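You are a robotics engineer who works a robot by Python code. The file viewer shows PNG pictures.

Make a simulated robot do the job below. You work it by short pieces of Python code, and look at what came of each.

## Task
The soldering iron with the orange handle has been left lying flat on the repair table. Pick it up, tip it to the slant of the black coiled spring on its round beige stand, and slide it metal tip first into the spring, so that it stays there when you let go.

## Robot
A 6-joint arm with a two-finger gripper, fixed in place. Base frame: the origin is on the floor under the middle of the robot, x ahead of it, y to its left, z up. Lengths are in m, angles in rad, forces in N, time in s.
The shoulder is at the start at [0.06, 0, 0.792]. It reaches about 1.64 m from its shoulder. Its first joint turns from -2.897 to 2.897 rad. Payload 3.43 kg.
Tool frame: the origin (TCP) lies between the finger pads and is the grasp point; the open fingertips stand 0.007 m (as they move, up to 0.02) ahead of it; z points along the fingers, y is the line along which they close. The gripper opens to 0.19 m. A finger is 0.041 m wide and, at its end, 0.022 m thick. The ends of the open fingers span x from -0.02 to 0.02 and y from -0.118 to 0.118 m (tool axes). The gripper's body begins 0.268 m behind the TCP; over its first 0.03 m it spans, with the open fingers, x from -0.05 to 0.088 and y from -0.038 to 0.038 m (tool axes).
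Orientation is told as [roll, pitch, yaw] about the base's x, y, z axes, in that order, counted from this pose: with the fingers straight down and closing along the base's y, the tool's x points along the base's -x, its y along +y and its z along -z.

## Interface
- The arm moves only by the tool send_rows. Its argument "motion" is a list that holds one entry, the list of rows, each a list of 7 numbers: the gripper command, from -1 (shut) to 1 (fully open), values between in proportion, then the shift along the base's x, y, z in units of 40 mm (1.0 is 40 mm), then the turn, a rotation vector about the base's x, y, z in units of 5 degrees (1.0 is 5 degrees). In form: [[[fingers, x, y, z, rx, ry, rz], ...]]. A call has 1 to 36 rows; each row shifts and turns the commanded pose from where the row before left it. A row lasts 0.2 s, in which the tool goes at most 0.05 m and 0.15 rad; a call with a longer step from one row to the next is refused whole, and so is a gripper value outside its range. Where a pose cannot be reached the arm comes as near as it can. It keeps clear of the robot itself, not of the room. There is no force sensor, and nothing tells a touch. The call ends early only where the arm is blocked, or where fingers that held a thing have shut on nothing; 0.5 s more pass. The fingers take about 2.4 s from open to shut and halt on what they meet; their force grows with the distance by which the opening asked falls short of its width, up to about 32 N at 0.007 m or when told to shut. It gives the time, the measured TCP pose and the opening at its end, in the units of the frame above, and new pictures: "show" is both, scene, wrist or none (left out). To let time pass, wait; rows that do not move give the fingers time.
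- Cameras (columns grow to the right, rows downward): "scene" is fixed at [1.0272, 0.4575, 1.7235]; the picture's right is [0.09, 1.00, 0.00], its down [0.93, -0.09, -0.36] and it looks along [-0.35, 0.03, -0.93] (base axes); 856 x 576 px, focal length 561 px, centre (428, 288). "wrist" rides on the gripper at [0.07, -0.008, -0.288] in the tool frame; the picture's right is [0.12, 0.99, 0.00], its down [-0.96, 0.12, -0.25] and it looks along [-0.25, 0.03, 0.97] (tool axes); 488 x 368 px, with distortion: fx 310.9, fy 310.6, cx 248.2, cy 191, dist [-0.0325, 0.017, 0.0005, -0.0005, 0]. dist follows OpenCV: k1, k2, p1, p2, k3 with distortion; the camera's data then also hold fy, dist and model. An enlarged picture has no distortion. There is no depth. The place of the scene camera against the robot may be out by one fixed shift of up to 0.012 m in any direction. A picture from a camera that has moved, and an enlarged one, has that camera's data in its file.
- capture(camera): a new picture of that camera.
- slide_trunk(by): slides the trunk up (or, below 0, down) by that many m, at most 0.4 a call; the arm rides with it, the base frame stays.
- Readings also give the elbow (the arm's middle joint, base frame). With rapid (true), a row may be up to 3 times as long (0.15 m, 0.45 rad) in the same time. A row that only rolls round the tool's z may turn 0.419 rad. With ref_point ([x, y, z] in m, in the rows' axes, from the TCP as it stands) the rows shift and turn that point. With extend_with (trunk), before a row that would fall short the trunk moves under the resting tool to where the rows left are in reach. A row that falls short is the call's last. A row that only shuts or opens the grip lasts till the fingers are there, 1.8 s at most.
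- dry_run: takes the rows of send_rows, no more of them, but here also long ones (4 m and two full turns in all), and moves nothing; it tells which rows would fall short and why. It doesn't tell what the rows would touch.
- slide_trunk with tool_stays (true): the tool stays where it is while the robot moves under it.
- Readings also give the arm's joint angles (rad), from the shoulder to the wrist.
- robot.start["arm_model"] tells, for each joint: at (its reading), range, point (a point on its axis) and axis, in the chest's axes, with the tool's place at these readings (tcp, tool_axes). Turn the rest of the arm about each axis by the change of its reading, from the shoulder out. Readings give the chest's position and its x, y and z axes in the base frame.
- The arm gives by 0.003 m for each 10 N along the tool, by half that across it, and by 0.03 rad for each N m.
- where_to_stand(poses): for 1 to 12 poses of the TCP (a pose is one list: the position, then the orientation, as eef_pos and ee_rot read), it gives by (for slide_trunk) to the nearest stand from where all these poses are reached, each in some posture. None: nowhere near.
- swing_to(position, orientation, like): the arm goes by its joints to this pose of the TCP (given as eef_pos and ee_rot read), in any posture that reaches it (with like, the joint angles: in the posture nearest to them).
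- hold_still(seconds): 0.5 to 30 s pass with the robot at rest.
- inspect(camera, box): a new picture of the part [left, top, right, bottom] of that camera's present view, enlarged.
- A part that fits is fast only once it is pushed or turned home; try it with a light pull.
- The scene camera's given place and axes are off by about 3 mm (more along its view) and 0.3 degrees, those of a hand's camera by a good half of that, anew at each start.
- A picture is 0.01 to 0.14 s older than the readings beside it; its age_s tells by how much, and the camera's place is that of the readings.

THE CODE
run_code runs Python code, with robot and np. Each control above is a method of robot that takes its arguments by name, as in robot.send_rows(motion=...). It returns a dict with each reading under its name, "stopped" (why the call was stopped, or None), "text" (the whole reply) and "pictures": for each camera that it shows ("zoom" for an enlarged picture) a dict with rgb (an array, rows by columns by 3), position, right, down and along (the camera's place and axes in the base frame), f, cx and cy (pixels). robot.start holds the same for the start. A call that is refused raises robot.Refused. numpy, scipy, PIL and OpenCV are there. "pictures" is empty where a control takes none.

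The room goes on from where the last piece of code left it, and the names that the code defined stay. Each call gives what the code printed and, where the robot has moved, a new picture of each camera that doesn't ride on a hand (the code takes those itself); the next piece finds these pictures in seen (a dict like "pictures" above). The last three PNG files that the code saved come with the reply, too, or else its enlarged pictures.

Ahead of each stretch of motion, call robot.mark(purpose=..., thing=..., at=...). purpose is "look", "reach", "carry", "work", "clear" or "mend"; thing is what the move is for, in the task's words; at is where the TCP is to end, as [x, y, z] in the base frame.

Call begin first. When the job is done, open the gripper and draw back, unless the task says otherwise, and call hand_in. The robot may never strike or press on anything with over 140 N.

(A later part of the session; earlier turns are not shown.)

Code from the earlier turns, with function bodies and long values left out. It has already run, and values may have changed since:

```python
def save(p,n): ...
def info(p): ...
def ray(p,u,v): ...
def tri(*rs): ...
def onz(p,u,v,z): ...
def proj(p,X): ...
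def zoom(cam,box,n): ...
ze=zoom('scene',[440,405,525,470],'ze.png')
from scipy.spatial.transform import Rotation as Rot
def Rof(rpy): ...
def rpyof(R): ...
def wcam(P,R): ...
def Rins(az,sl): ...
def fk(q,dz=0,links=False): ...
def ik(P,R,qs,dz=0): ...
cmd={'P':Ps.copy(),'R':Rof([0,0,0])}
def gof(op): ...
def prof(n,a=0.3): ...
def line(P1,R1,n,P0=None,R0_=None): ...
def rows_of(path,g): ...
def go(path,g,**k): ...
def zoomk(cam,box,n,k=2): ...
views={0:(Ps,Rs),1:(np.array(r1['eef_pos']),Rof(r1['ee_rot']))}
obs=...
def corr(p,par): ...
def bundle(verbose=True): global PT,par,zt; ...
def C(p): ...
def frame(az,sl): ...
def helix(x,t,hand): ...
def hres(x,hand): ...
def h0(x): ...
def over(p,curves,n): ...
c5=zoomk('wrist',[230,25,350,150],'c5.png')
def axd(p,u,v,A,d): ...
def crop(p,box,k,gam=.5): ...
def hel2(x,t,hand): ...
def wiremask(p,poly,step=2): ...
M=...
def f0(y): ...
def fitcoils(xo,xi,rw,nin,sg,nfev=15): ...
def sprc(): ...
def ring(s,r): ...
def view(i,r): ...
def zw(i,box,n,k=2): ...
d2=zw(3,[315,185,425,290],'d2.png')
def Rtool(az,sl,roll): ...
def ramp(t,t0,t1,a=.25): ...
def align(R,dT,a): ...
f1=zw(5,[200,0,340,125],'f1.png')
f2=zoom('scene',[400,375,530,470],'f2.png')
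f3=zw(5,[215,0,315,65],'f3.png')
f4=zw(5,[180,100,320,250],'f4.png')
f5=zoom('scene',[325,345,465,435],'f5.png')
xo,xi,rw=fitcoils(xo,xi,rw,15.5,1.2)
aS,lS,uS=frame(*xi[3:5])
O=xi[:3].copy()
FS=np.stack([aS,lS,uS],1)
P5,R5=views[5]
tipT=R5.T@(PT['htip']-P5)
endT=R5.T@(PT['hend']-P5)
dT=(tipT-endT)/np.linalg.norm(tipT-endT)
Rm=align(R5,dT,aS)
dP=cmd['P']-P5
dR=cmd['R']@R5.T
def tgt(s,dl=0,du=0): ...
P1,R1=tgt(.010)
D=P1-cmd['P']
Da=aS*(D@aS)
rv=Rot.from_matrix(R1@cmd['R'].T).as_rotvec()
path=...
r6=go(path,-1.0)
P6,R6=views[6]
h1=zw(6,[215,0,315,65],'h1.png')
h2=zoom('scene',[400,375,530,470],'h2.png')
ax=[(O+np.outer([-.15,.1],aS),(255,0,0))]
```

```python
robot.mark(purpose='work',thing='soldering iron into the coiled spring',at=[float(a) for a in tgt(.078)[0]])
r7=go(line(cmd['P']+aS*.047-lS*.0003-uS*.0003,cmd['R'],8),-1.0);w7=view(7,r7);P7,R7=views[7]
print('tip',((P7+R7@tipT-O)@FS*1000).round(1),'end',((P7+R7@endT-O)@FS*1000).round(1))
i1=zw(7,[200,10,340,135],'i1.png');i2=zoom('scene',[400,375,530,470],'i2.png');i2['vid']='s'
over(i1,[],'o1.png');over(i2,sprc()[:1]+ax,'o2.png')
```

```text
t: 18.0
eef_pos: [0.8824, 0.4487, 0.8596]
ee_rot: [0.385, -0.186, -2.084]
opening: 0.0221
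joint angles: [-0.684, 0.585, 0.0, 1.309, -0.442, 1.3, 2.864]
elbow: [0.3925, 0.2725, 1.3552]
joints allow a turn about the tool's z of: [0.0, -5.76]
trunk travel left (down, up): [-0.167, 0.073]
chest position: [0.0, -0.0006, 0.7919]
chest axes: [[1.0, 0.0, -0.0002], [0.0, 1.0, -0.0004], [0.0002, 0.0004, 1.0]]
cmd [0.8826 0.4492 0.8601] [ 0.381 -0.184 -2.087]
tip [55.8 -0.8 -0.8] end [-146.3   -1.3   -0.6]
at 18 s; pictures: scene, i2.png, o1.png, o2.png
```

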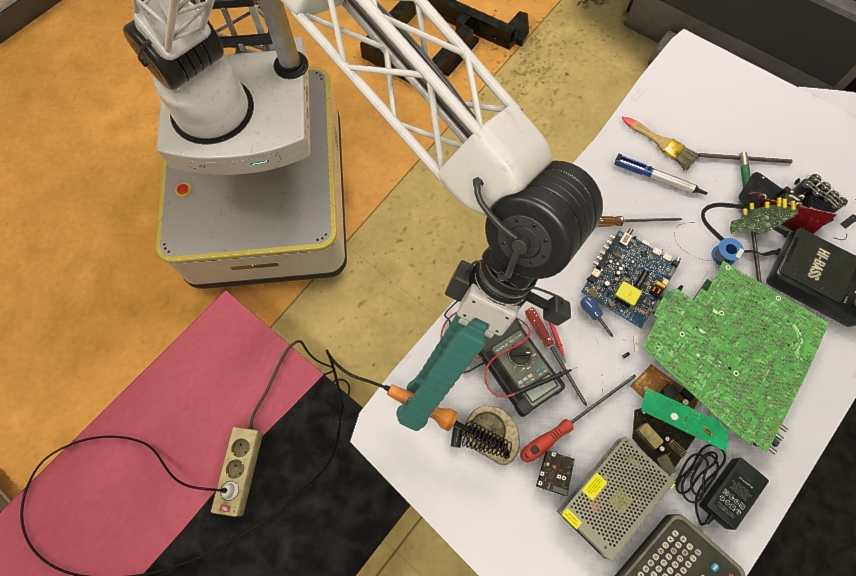

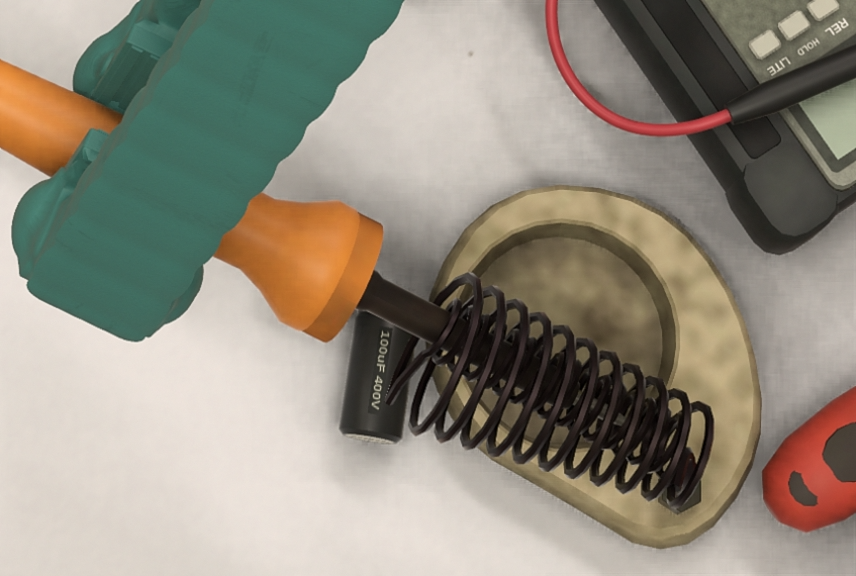

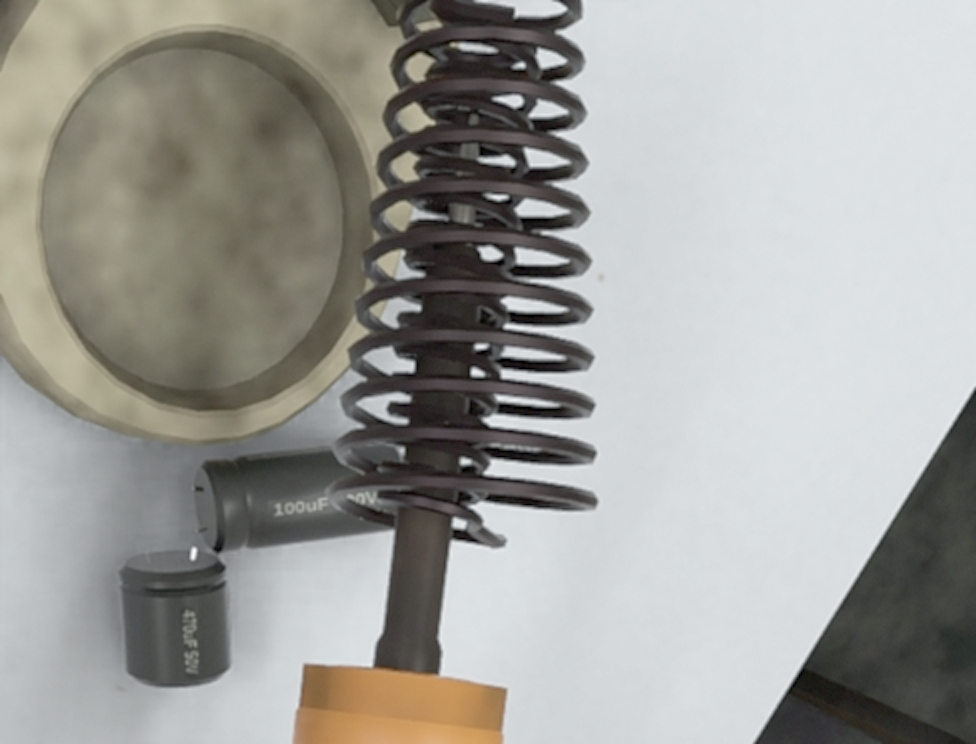

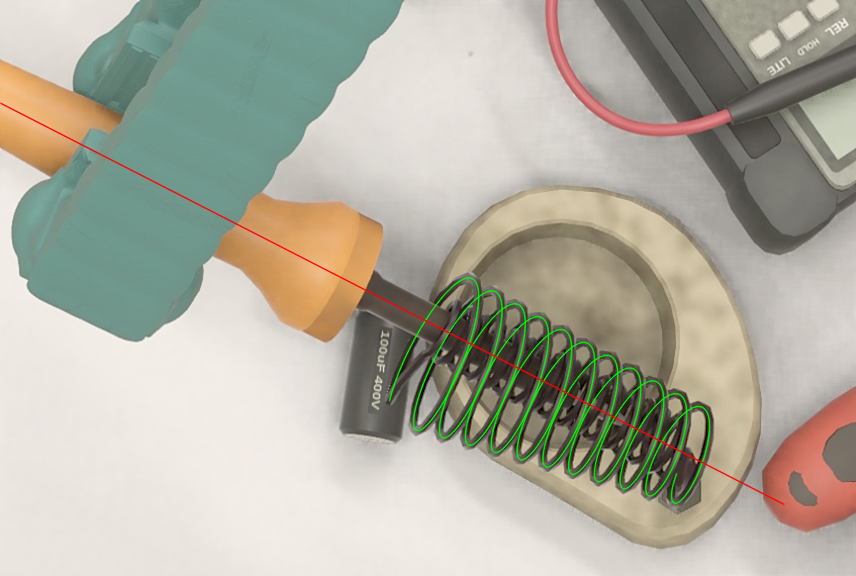

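```python
Pn=cmd['P']+aS*.023+uS*.0004
robot.mark(purpose='work',thing='soldering iron into the coiled spring',at=[float(a) for a in Pn])
r8=go(line(Pn,cmd['R'],6),-1.0);w8=view(8,r8);P8,R8=views[8]
print('tip',((P8+R8@tipT-O)@FS*1000).round(1),'end',((P8+R8@endT-O)@FS*1000).round(1))
j1=zw(8,[200,10,340,135],'j1.png');j2=zoom('scene',[400,375,530,470],'j2.png');j2['vid']='s'
over(j1,[],'o1.png');over(j2,sprc()[:1]+ax,'o2.png')
```

```text
t: 19.6
eef_pos: [0.8932, 0.4679, 0.8553]
ee_rot: [0.385, -0.188, -2.085]
opening: 0.0221
joint angles: [-0.691, 0.618, 0.0, 1.255, -0.44, 1.321, 2.862]
elbow: [0.4064, 0.2845, 1.3403]
joints allow a turn about the tool's z of: [0.0, -5.76]
trunk travel left (down, up): [-0.167, 0.073]
chest position: [0.0, -0.0006, 0.7919]
chest axes: [[1.0, 0.0, -0.0001], [0.0, 1.0, -0.0003], [0.0001, 0.0003, 1.0]]
cmd [0.894  0.4685 0.855 ] [ 0.381 -0.184 -2.087]
tip [78.2 -0.5 -0. ] end [-123.9   -0.8    0.6]
at 20 s; pictures: scene, j2.png, o1.png, o2.png
```

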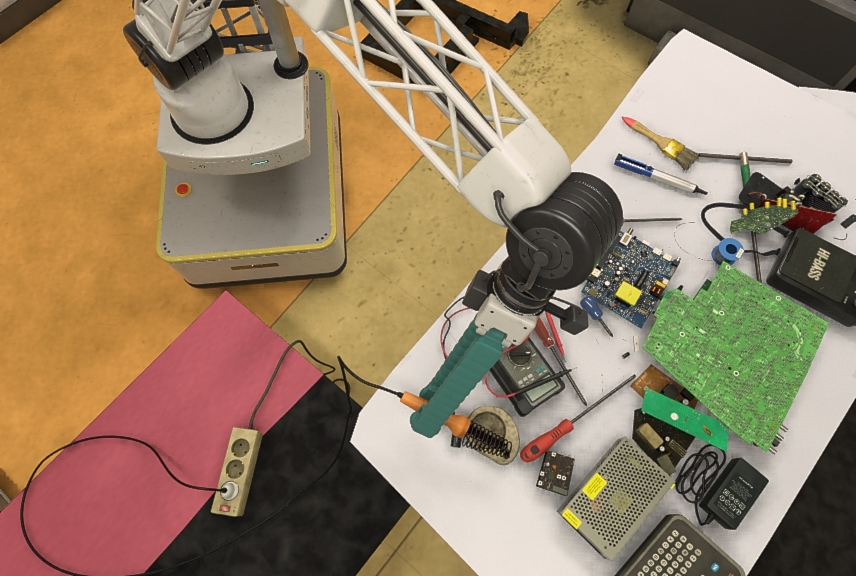

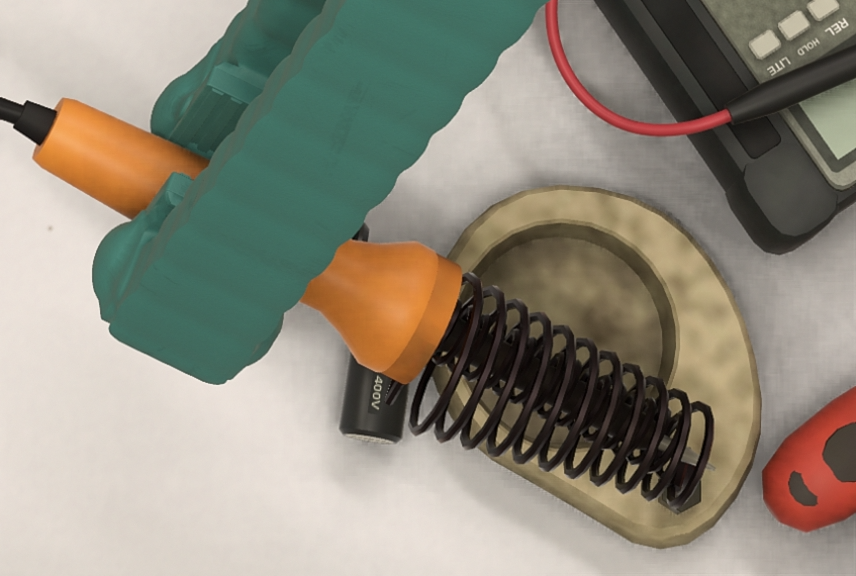

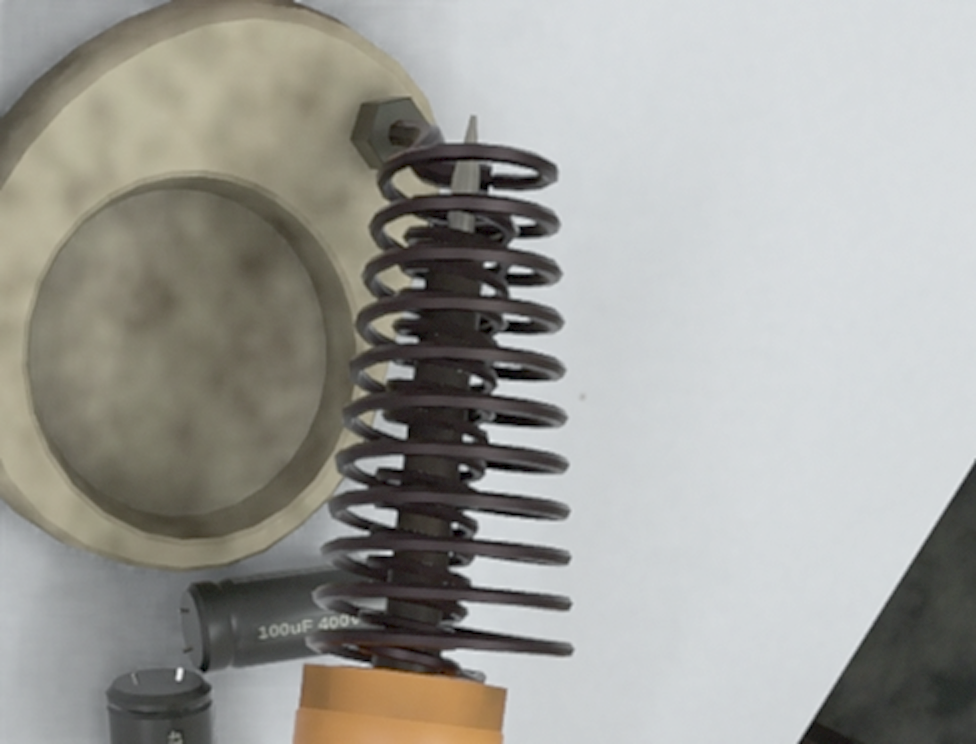

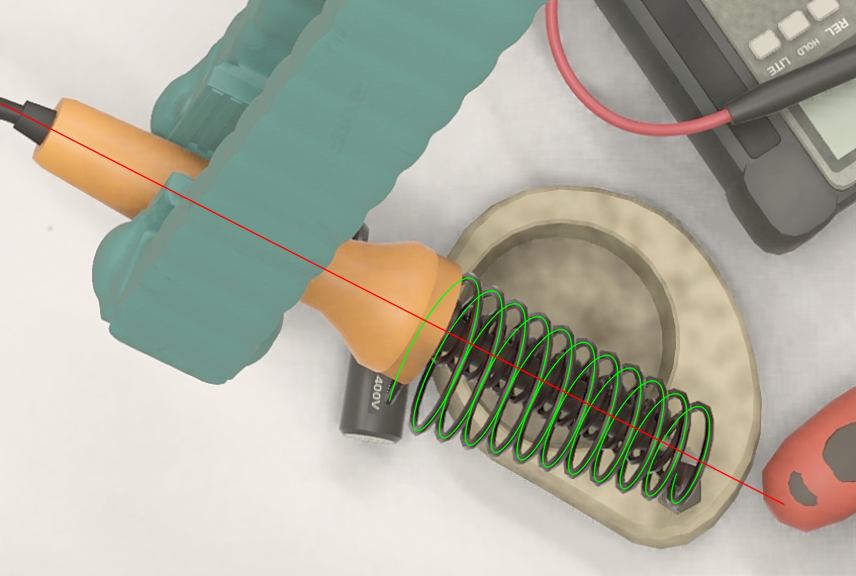

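```python
robot.mark(purpose='clear',thing='soldering iron',at=[float(a) for a in cmd['P']])
r9=go([(cmd['P'],cmd['R'])]*2,[gof(.03),gof(.06)]);w9=view(9,r9)
k2=zoom('scene',[400,375,530,470],'k2.png');k2['vid']='s'
k1=zw(9,[150,10,360,260],'k1.png')
over(k2,sprc()[:1]+ax,'o2.png')
```

```text
t: 20.9
eef_pos: [0.893, 0.468, 0.8551]
ee_rot: [0.386, -0.187, -2.087]
opening: 0.06
joint angles: [-0.691, 0.618, 0.0, 1.257, -0.44, 1.319, 2.862]
elbow: [0.4064, 0.2845, 1.3403]
joints allow a turn about the tool's z of: [0.0, -5.76]
trunk travel left (down, up): [-0.167, 0.073]
chest position: [0.0, -0.0006, 0.7919]
chest axes: [[1.0, 0.0, -0.0001], [0.0, 1.0, -0.0003], [0.0001, 0.0003, 1.0]]
cmd [0.894  0.4685 0.855 ] [ 0.381 -0.184 -2.087]
at 21 s; pictures: scene, k2.png, k1.png, o2.png
```

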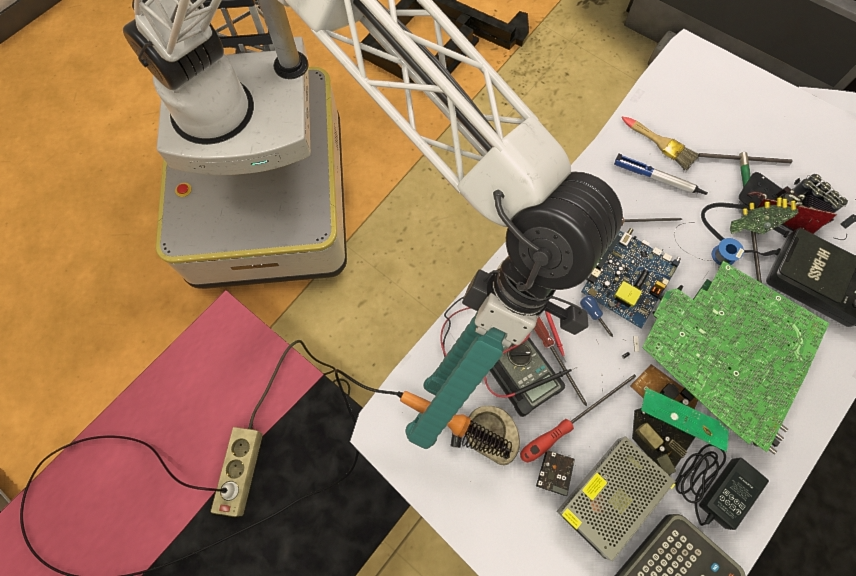

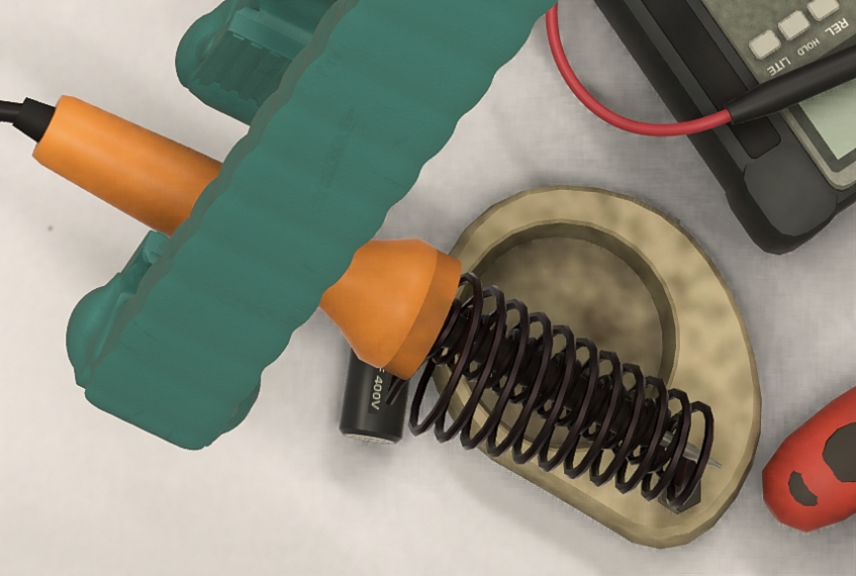

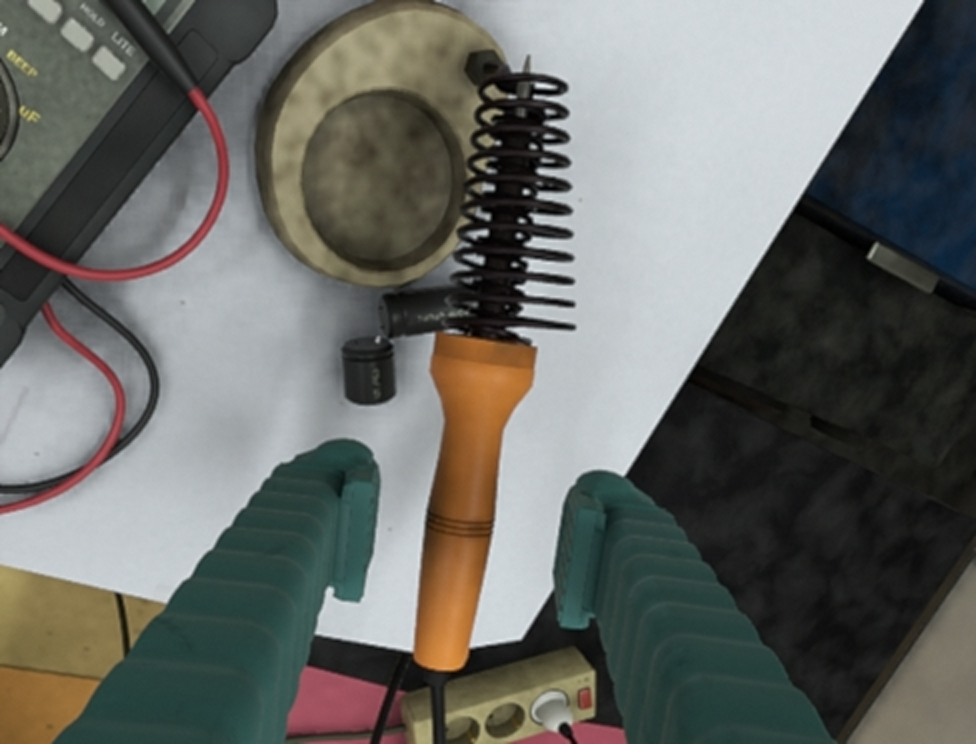

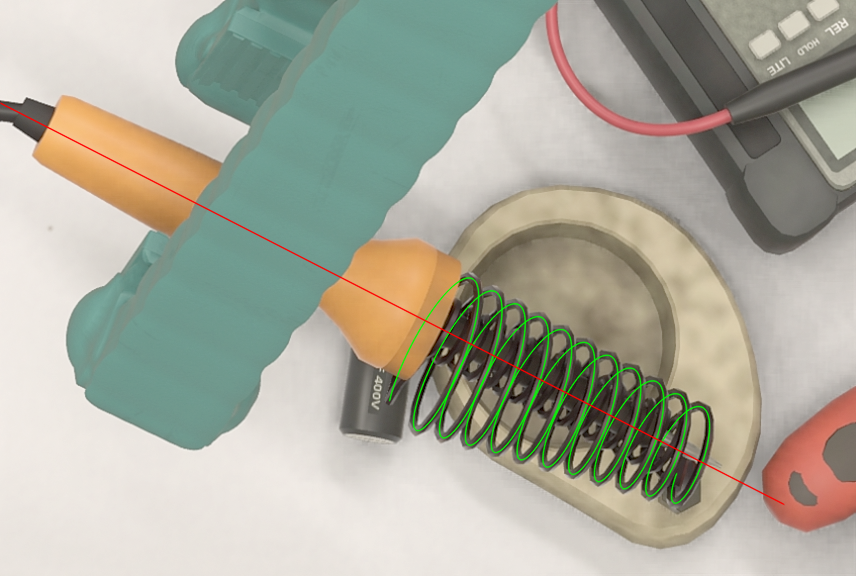

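```python
Pn=cmd['P']-cmd['R'][:,2]*.16-cmd['R'][:,0]*.03
path=line(Pn,cmd['R'],8);g=[gof(.07)]*2+[1.0]*6
dr=robot.dry_run(motion=[rows_of(path,g)])['text'];print(dr);assert 'every row' in dr
robot.mark(purpose='clear',thing='soldering iron',at=[float(a) for a in Pn])
r10=go(path,g);w10=view(10,r10)
l2=zoom('scene',[400,375,530,470],'l2.png');l2['vid']='s'
l1=zw(10,[170,50,330,220],'l1.png')
```

```text
every row is in reach
t: 23.0
eef_pos: [0.8407, 0.4949, 1.0072]
ee_rot: [0.378, -0.18, -2.084]
opening: 0.1896
joint angles: [-0.747, 0.557, 0.0, 1.072, -0.415, 1.564, 2.81]
elbow: [0.3629, 0.2827, 1.3677]
joints allow a turn about the tool's z of: [0.175, -5.76]
trunk travel left (down, up): [-0.167, 0.073]
chest position: [-0.0001, -0.0006, 0.7919]
chest axes: [[1.0, 0.0, -0.0001], [0.0, 1.0, -0.0003], [0.0001, 0.0003, 1.0]]
cmd [0.8411 0.4959 1.0065] [ 0.381 -0.184 -2.087]
at 23 s; pictures: scene, w10.png, l2.png, l1.png
```

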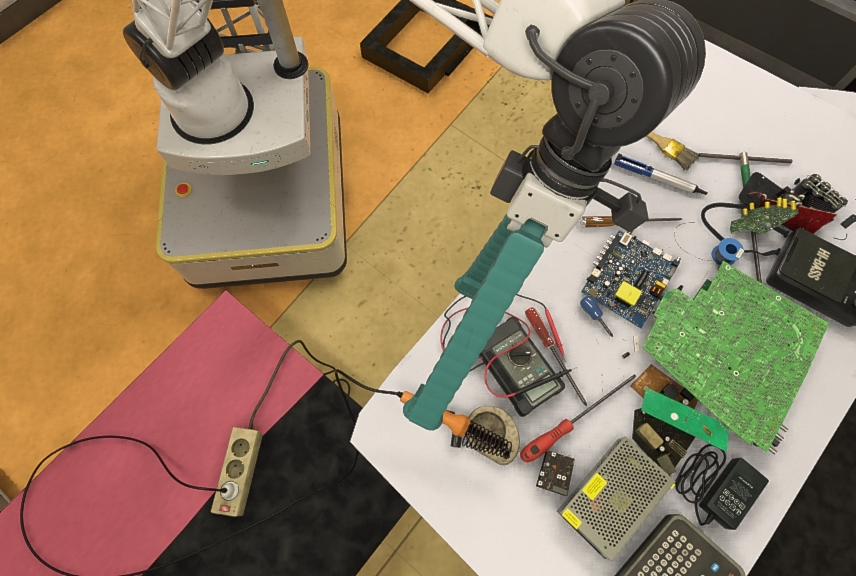

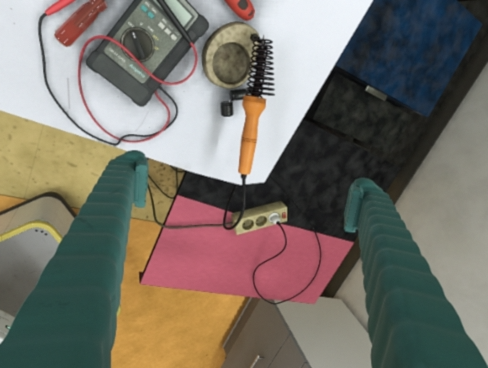

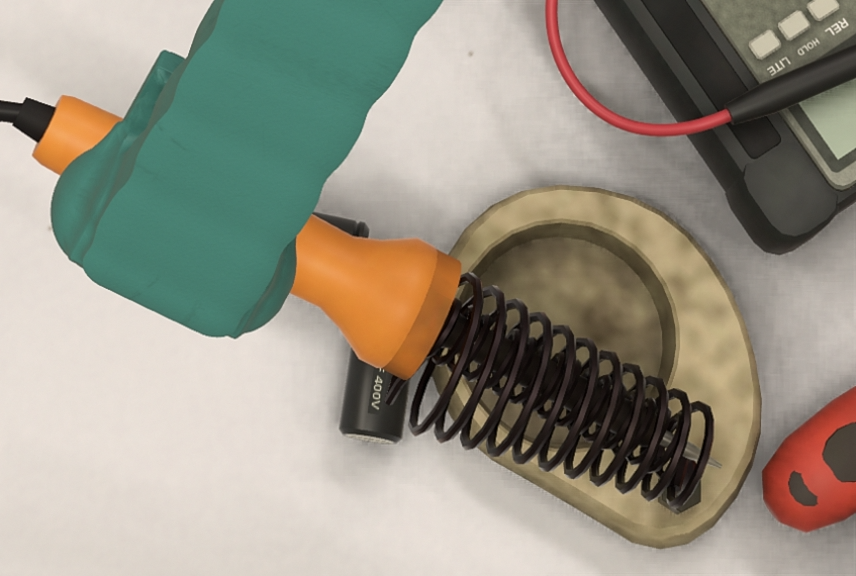

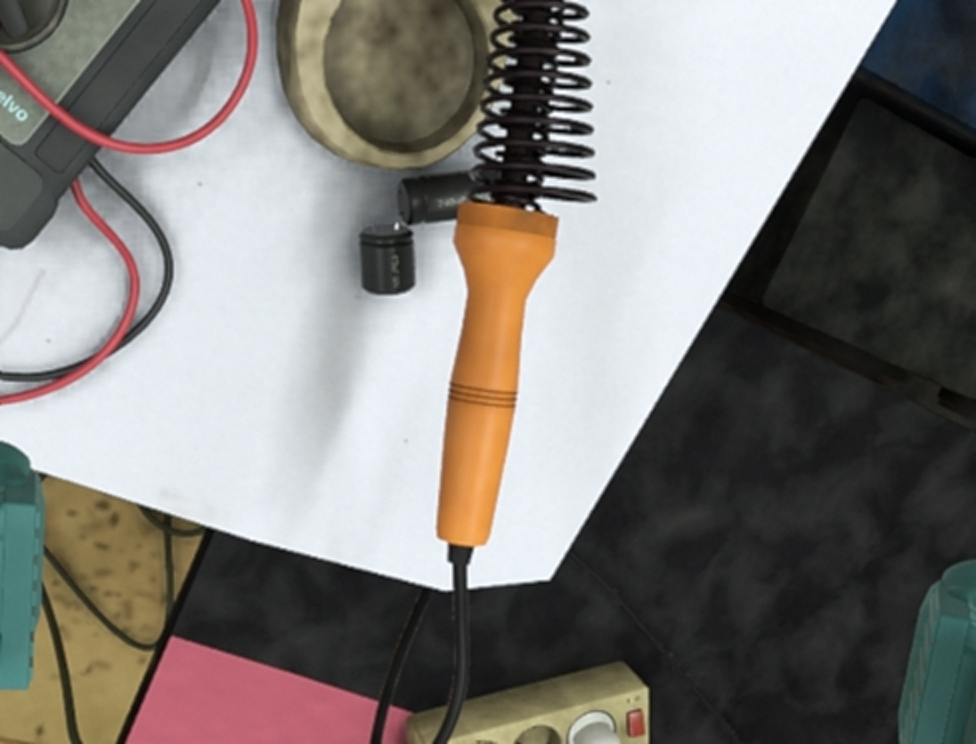

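```python
robot.hold_still(seconds=3)
m2=zoom('scene',[400,375,530,470],'m2.png')
def oc(p):
    im=np.asarray(p['rgb']).astype(float);m=(im[...,0]>1.4*im[...,1])&(im[...,1]>1.5*im[...,2])&(im[...,0]>100);m[:,500:]=0
    y,x=np.nonzero(m);return x.mean().round(1),y.mean().round(1),len(x),np.percentile(x,99.5)
print(oc(l2),oc(m2))
```

```text
(np.float64(324.7), np.float64(264.5), 20185, np.float64(456.0)) (np.float64(319.7), np.float64(261.9), 20206, np.float64(456.0))
at 26 s; pictures: scene, m2.png
```

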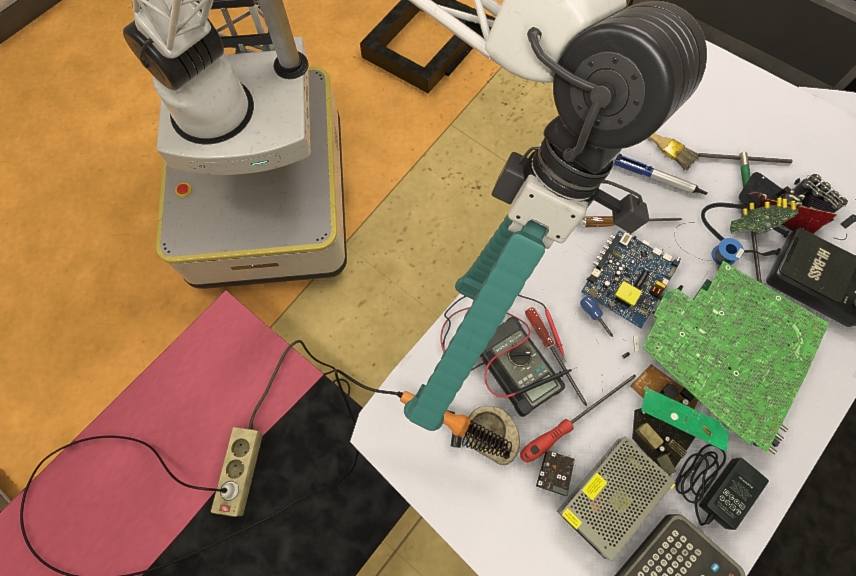

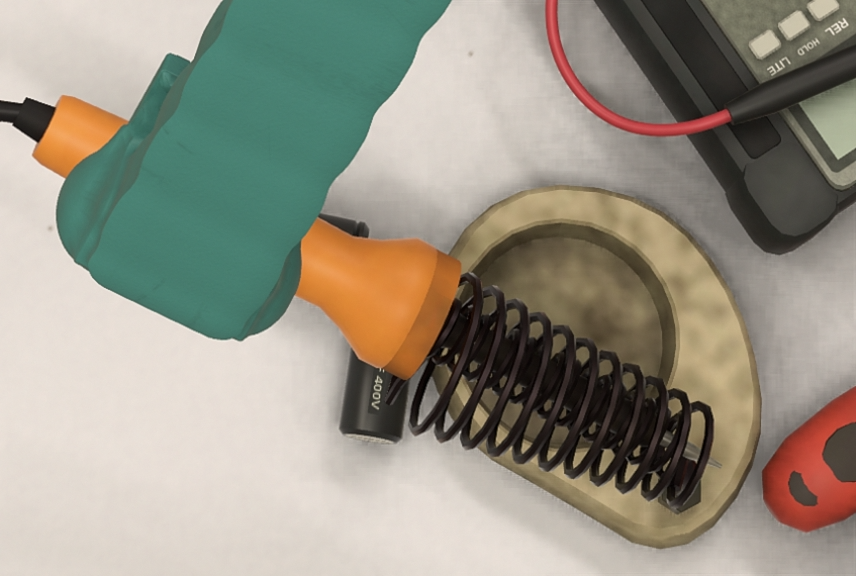

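Request:
hand_in()

```text
Handed in.
```

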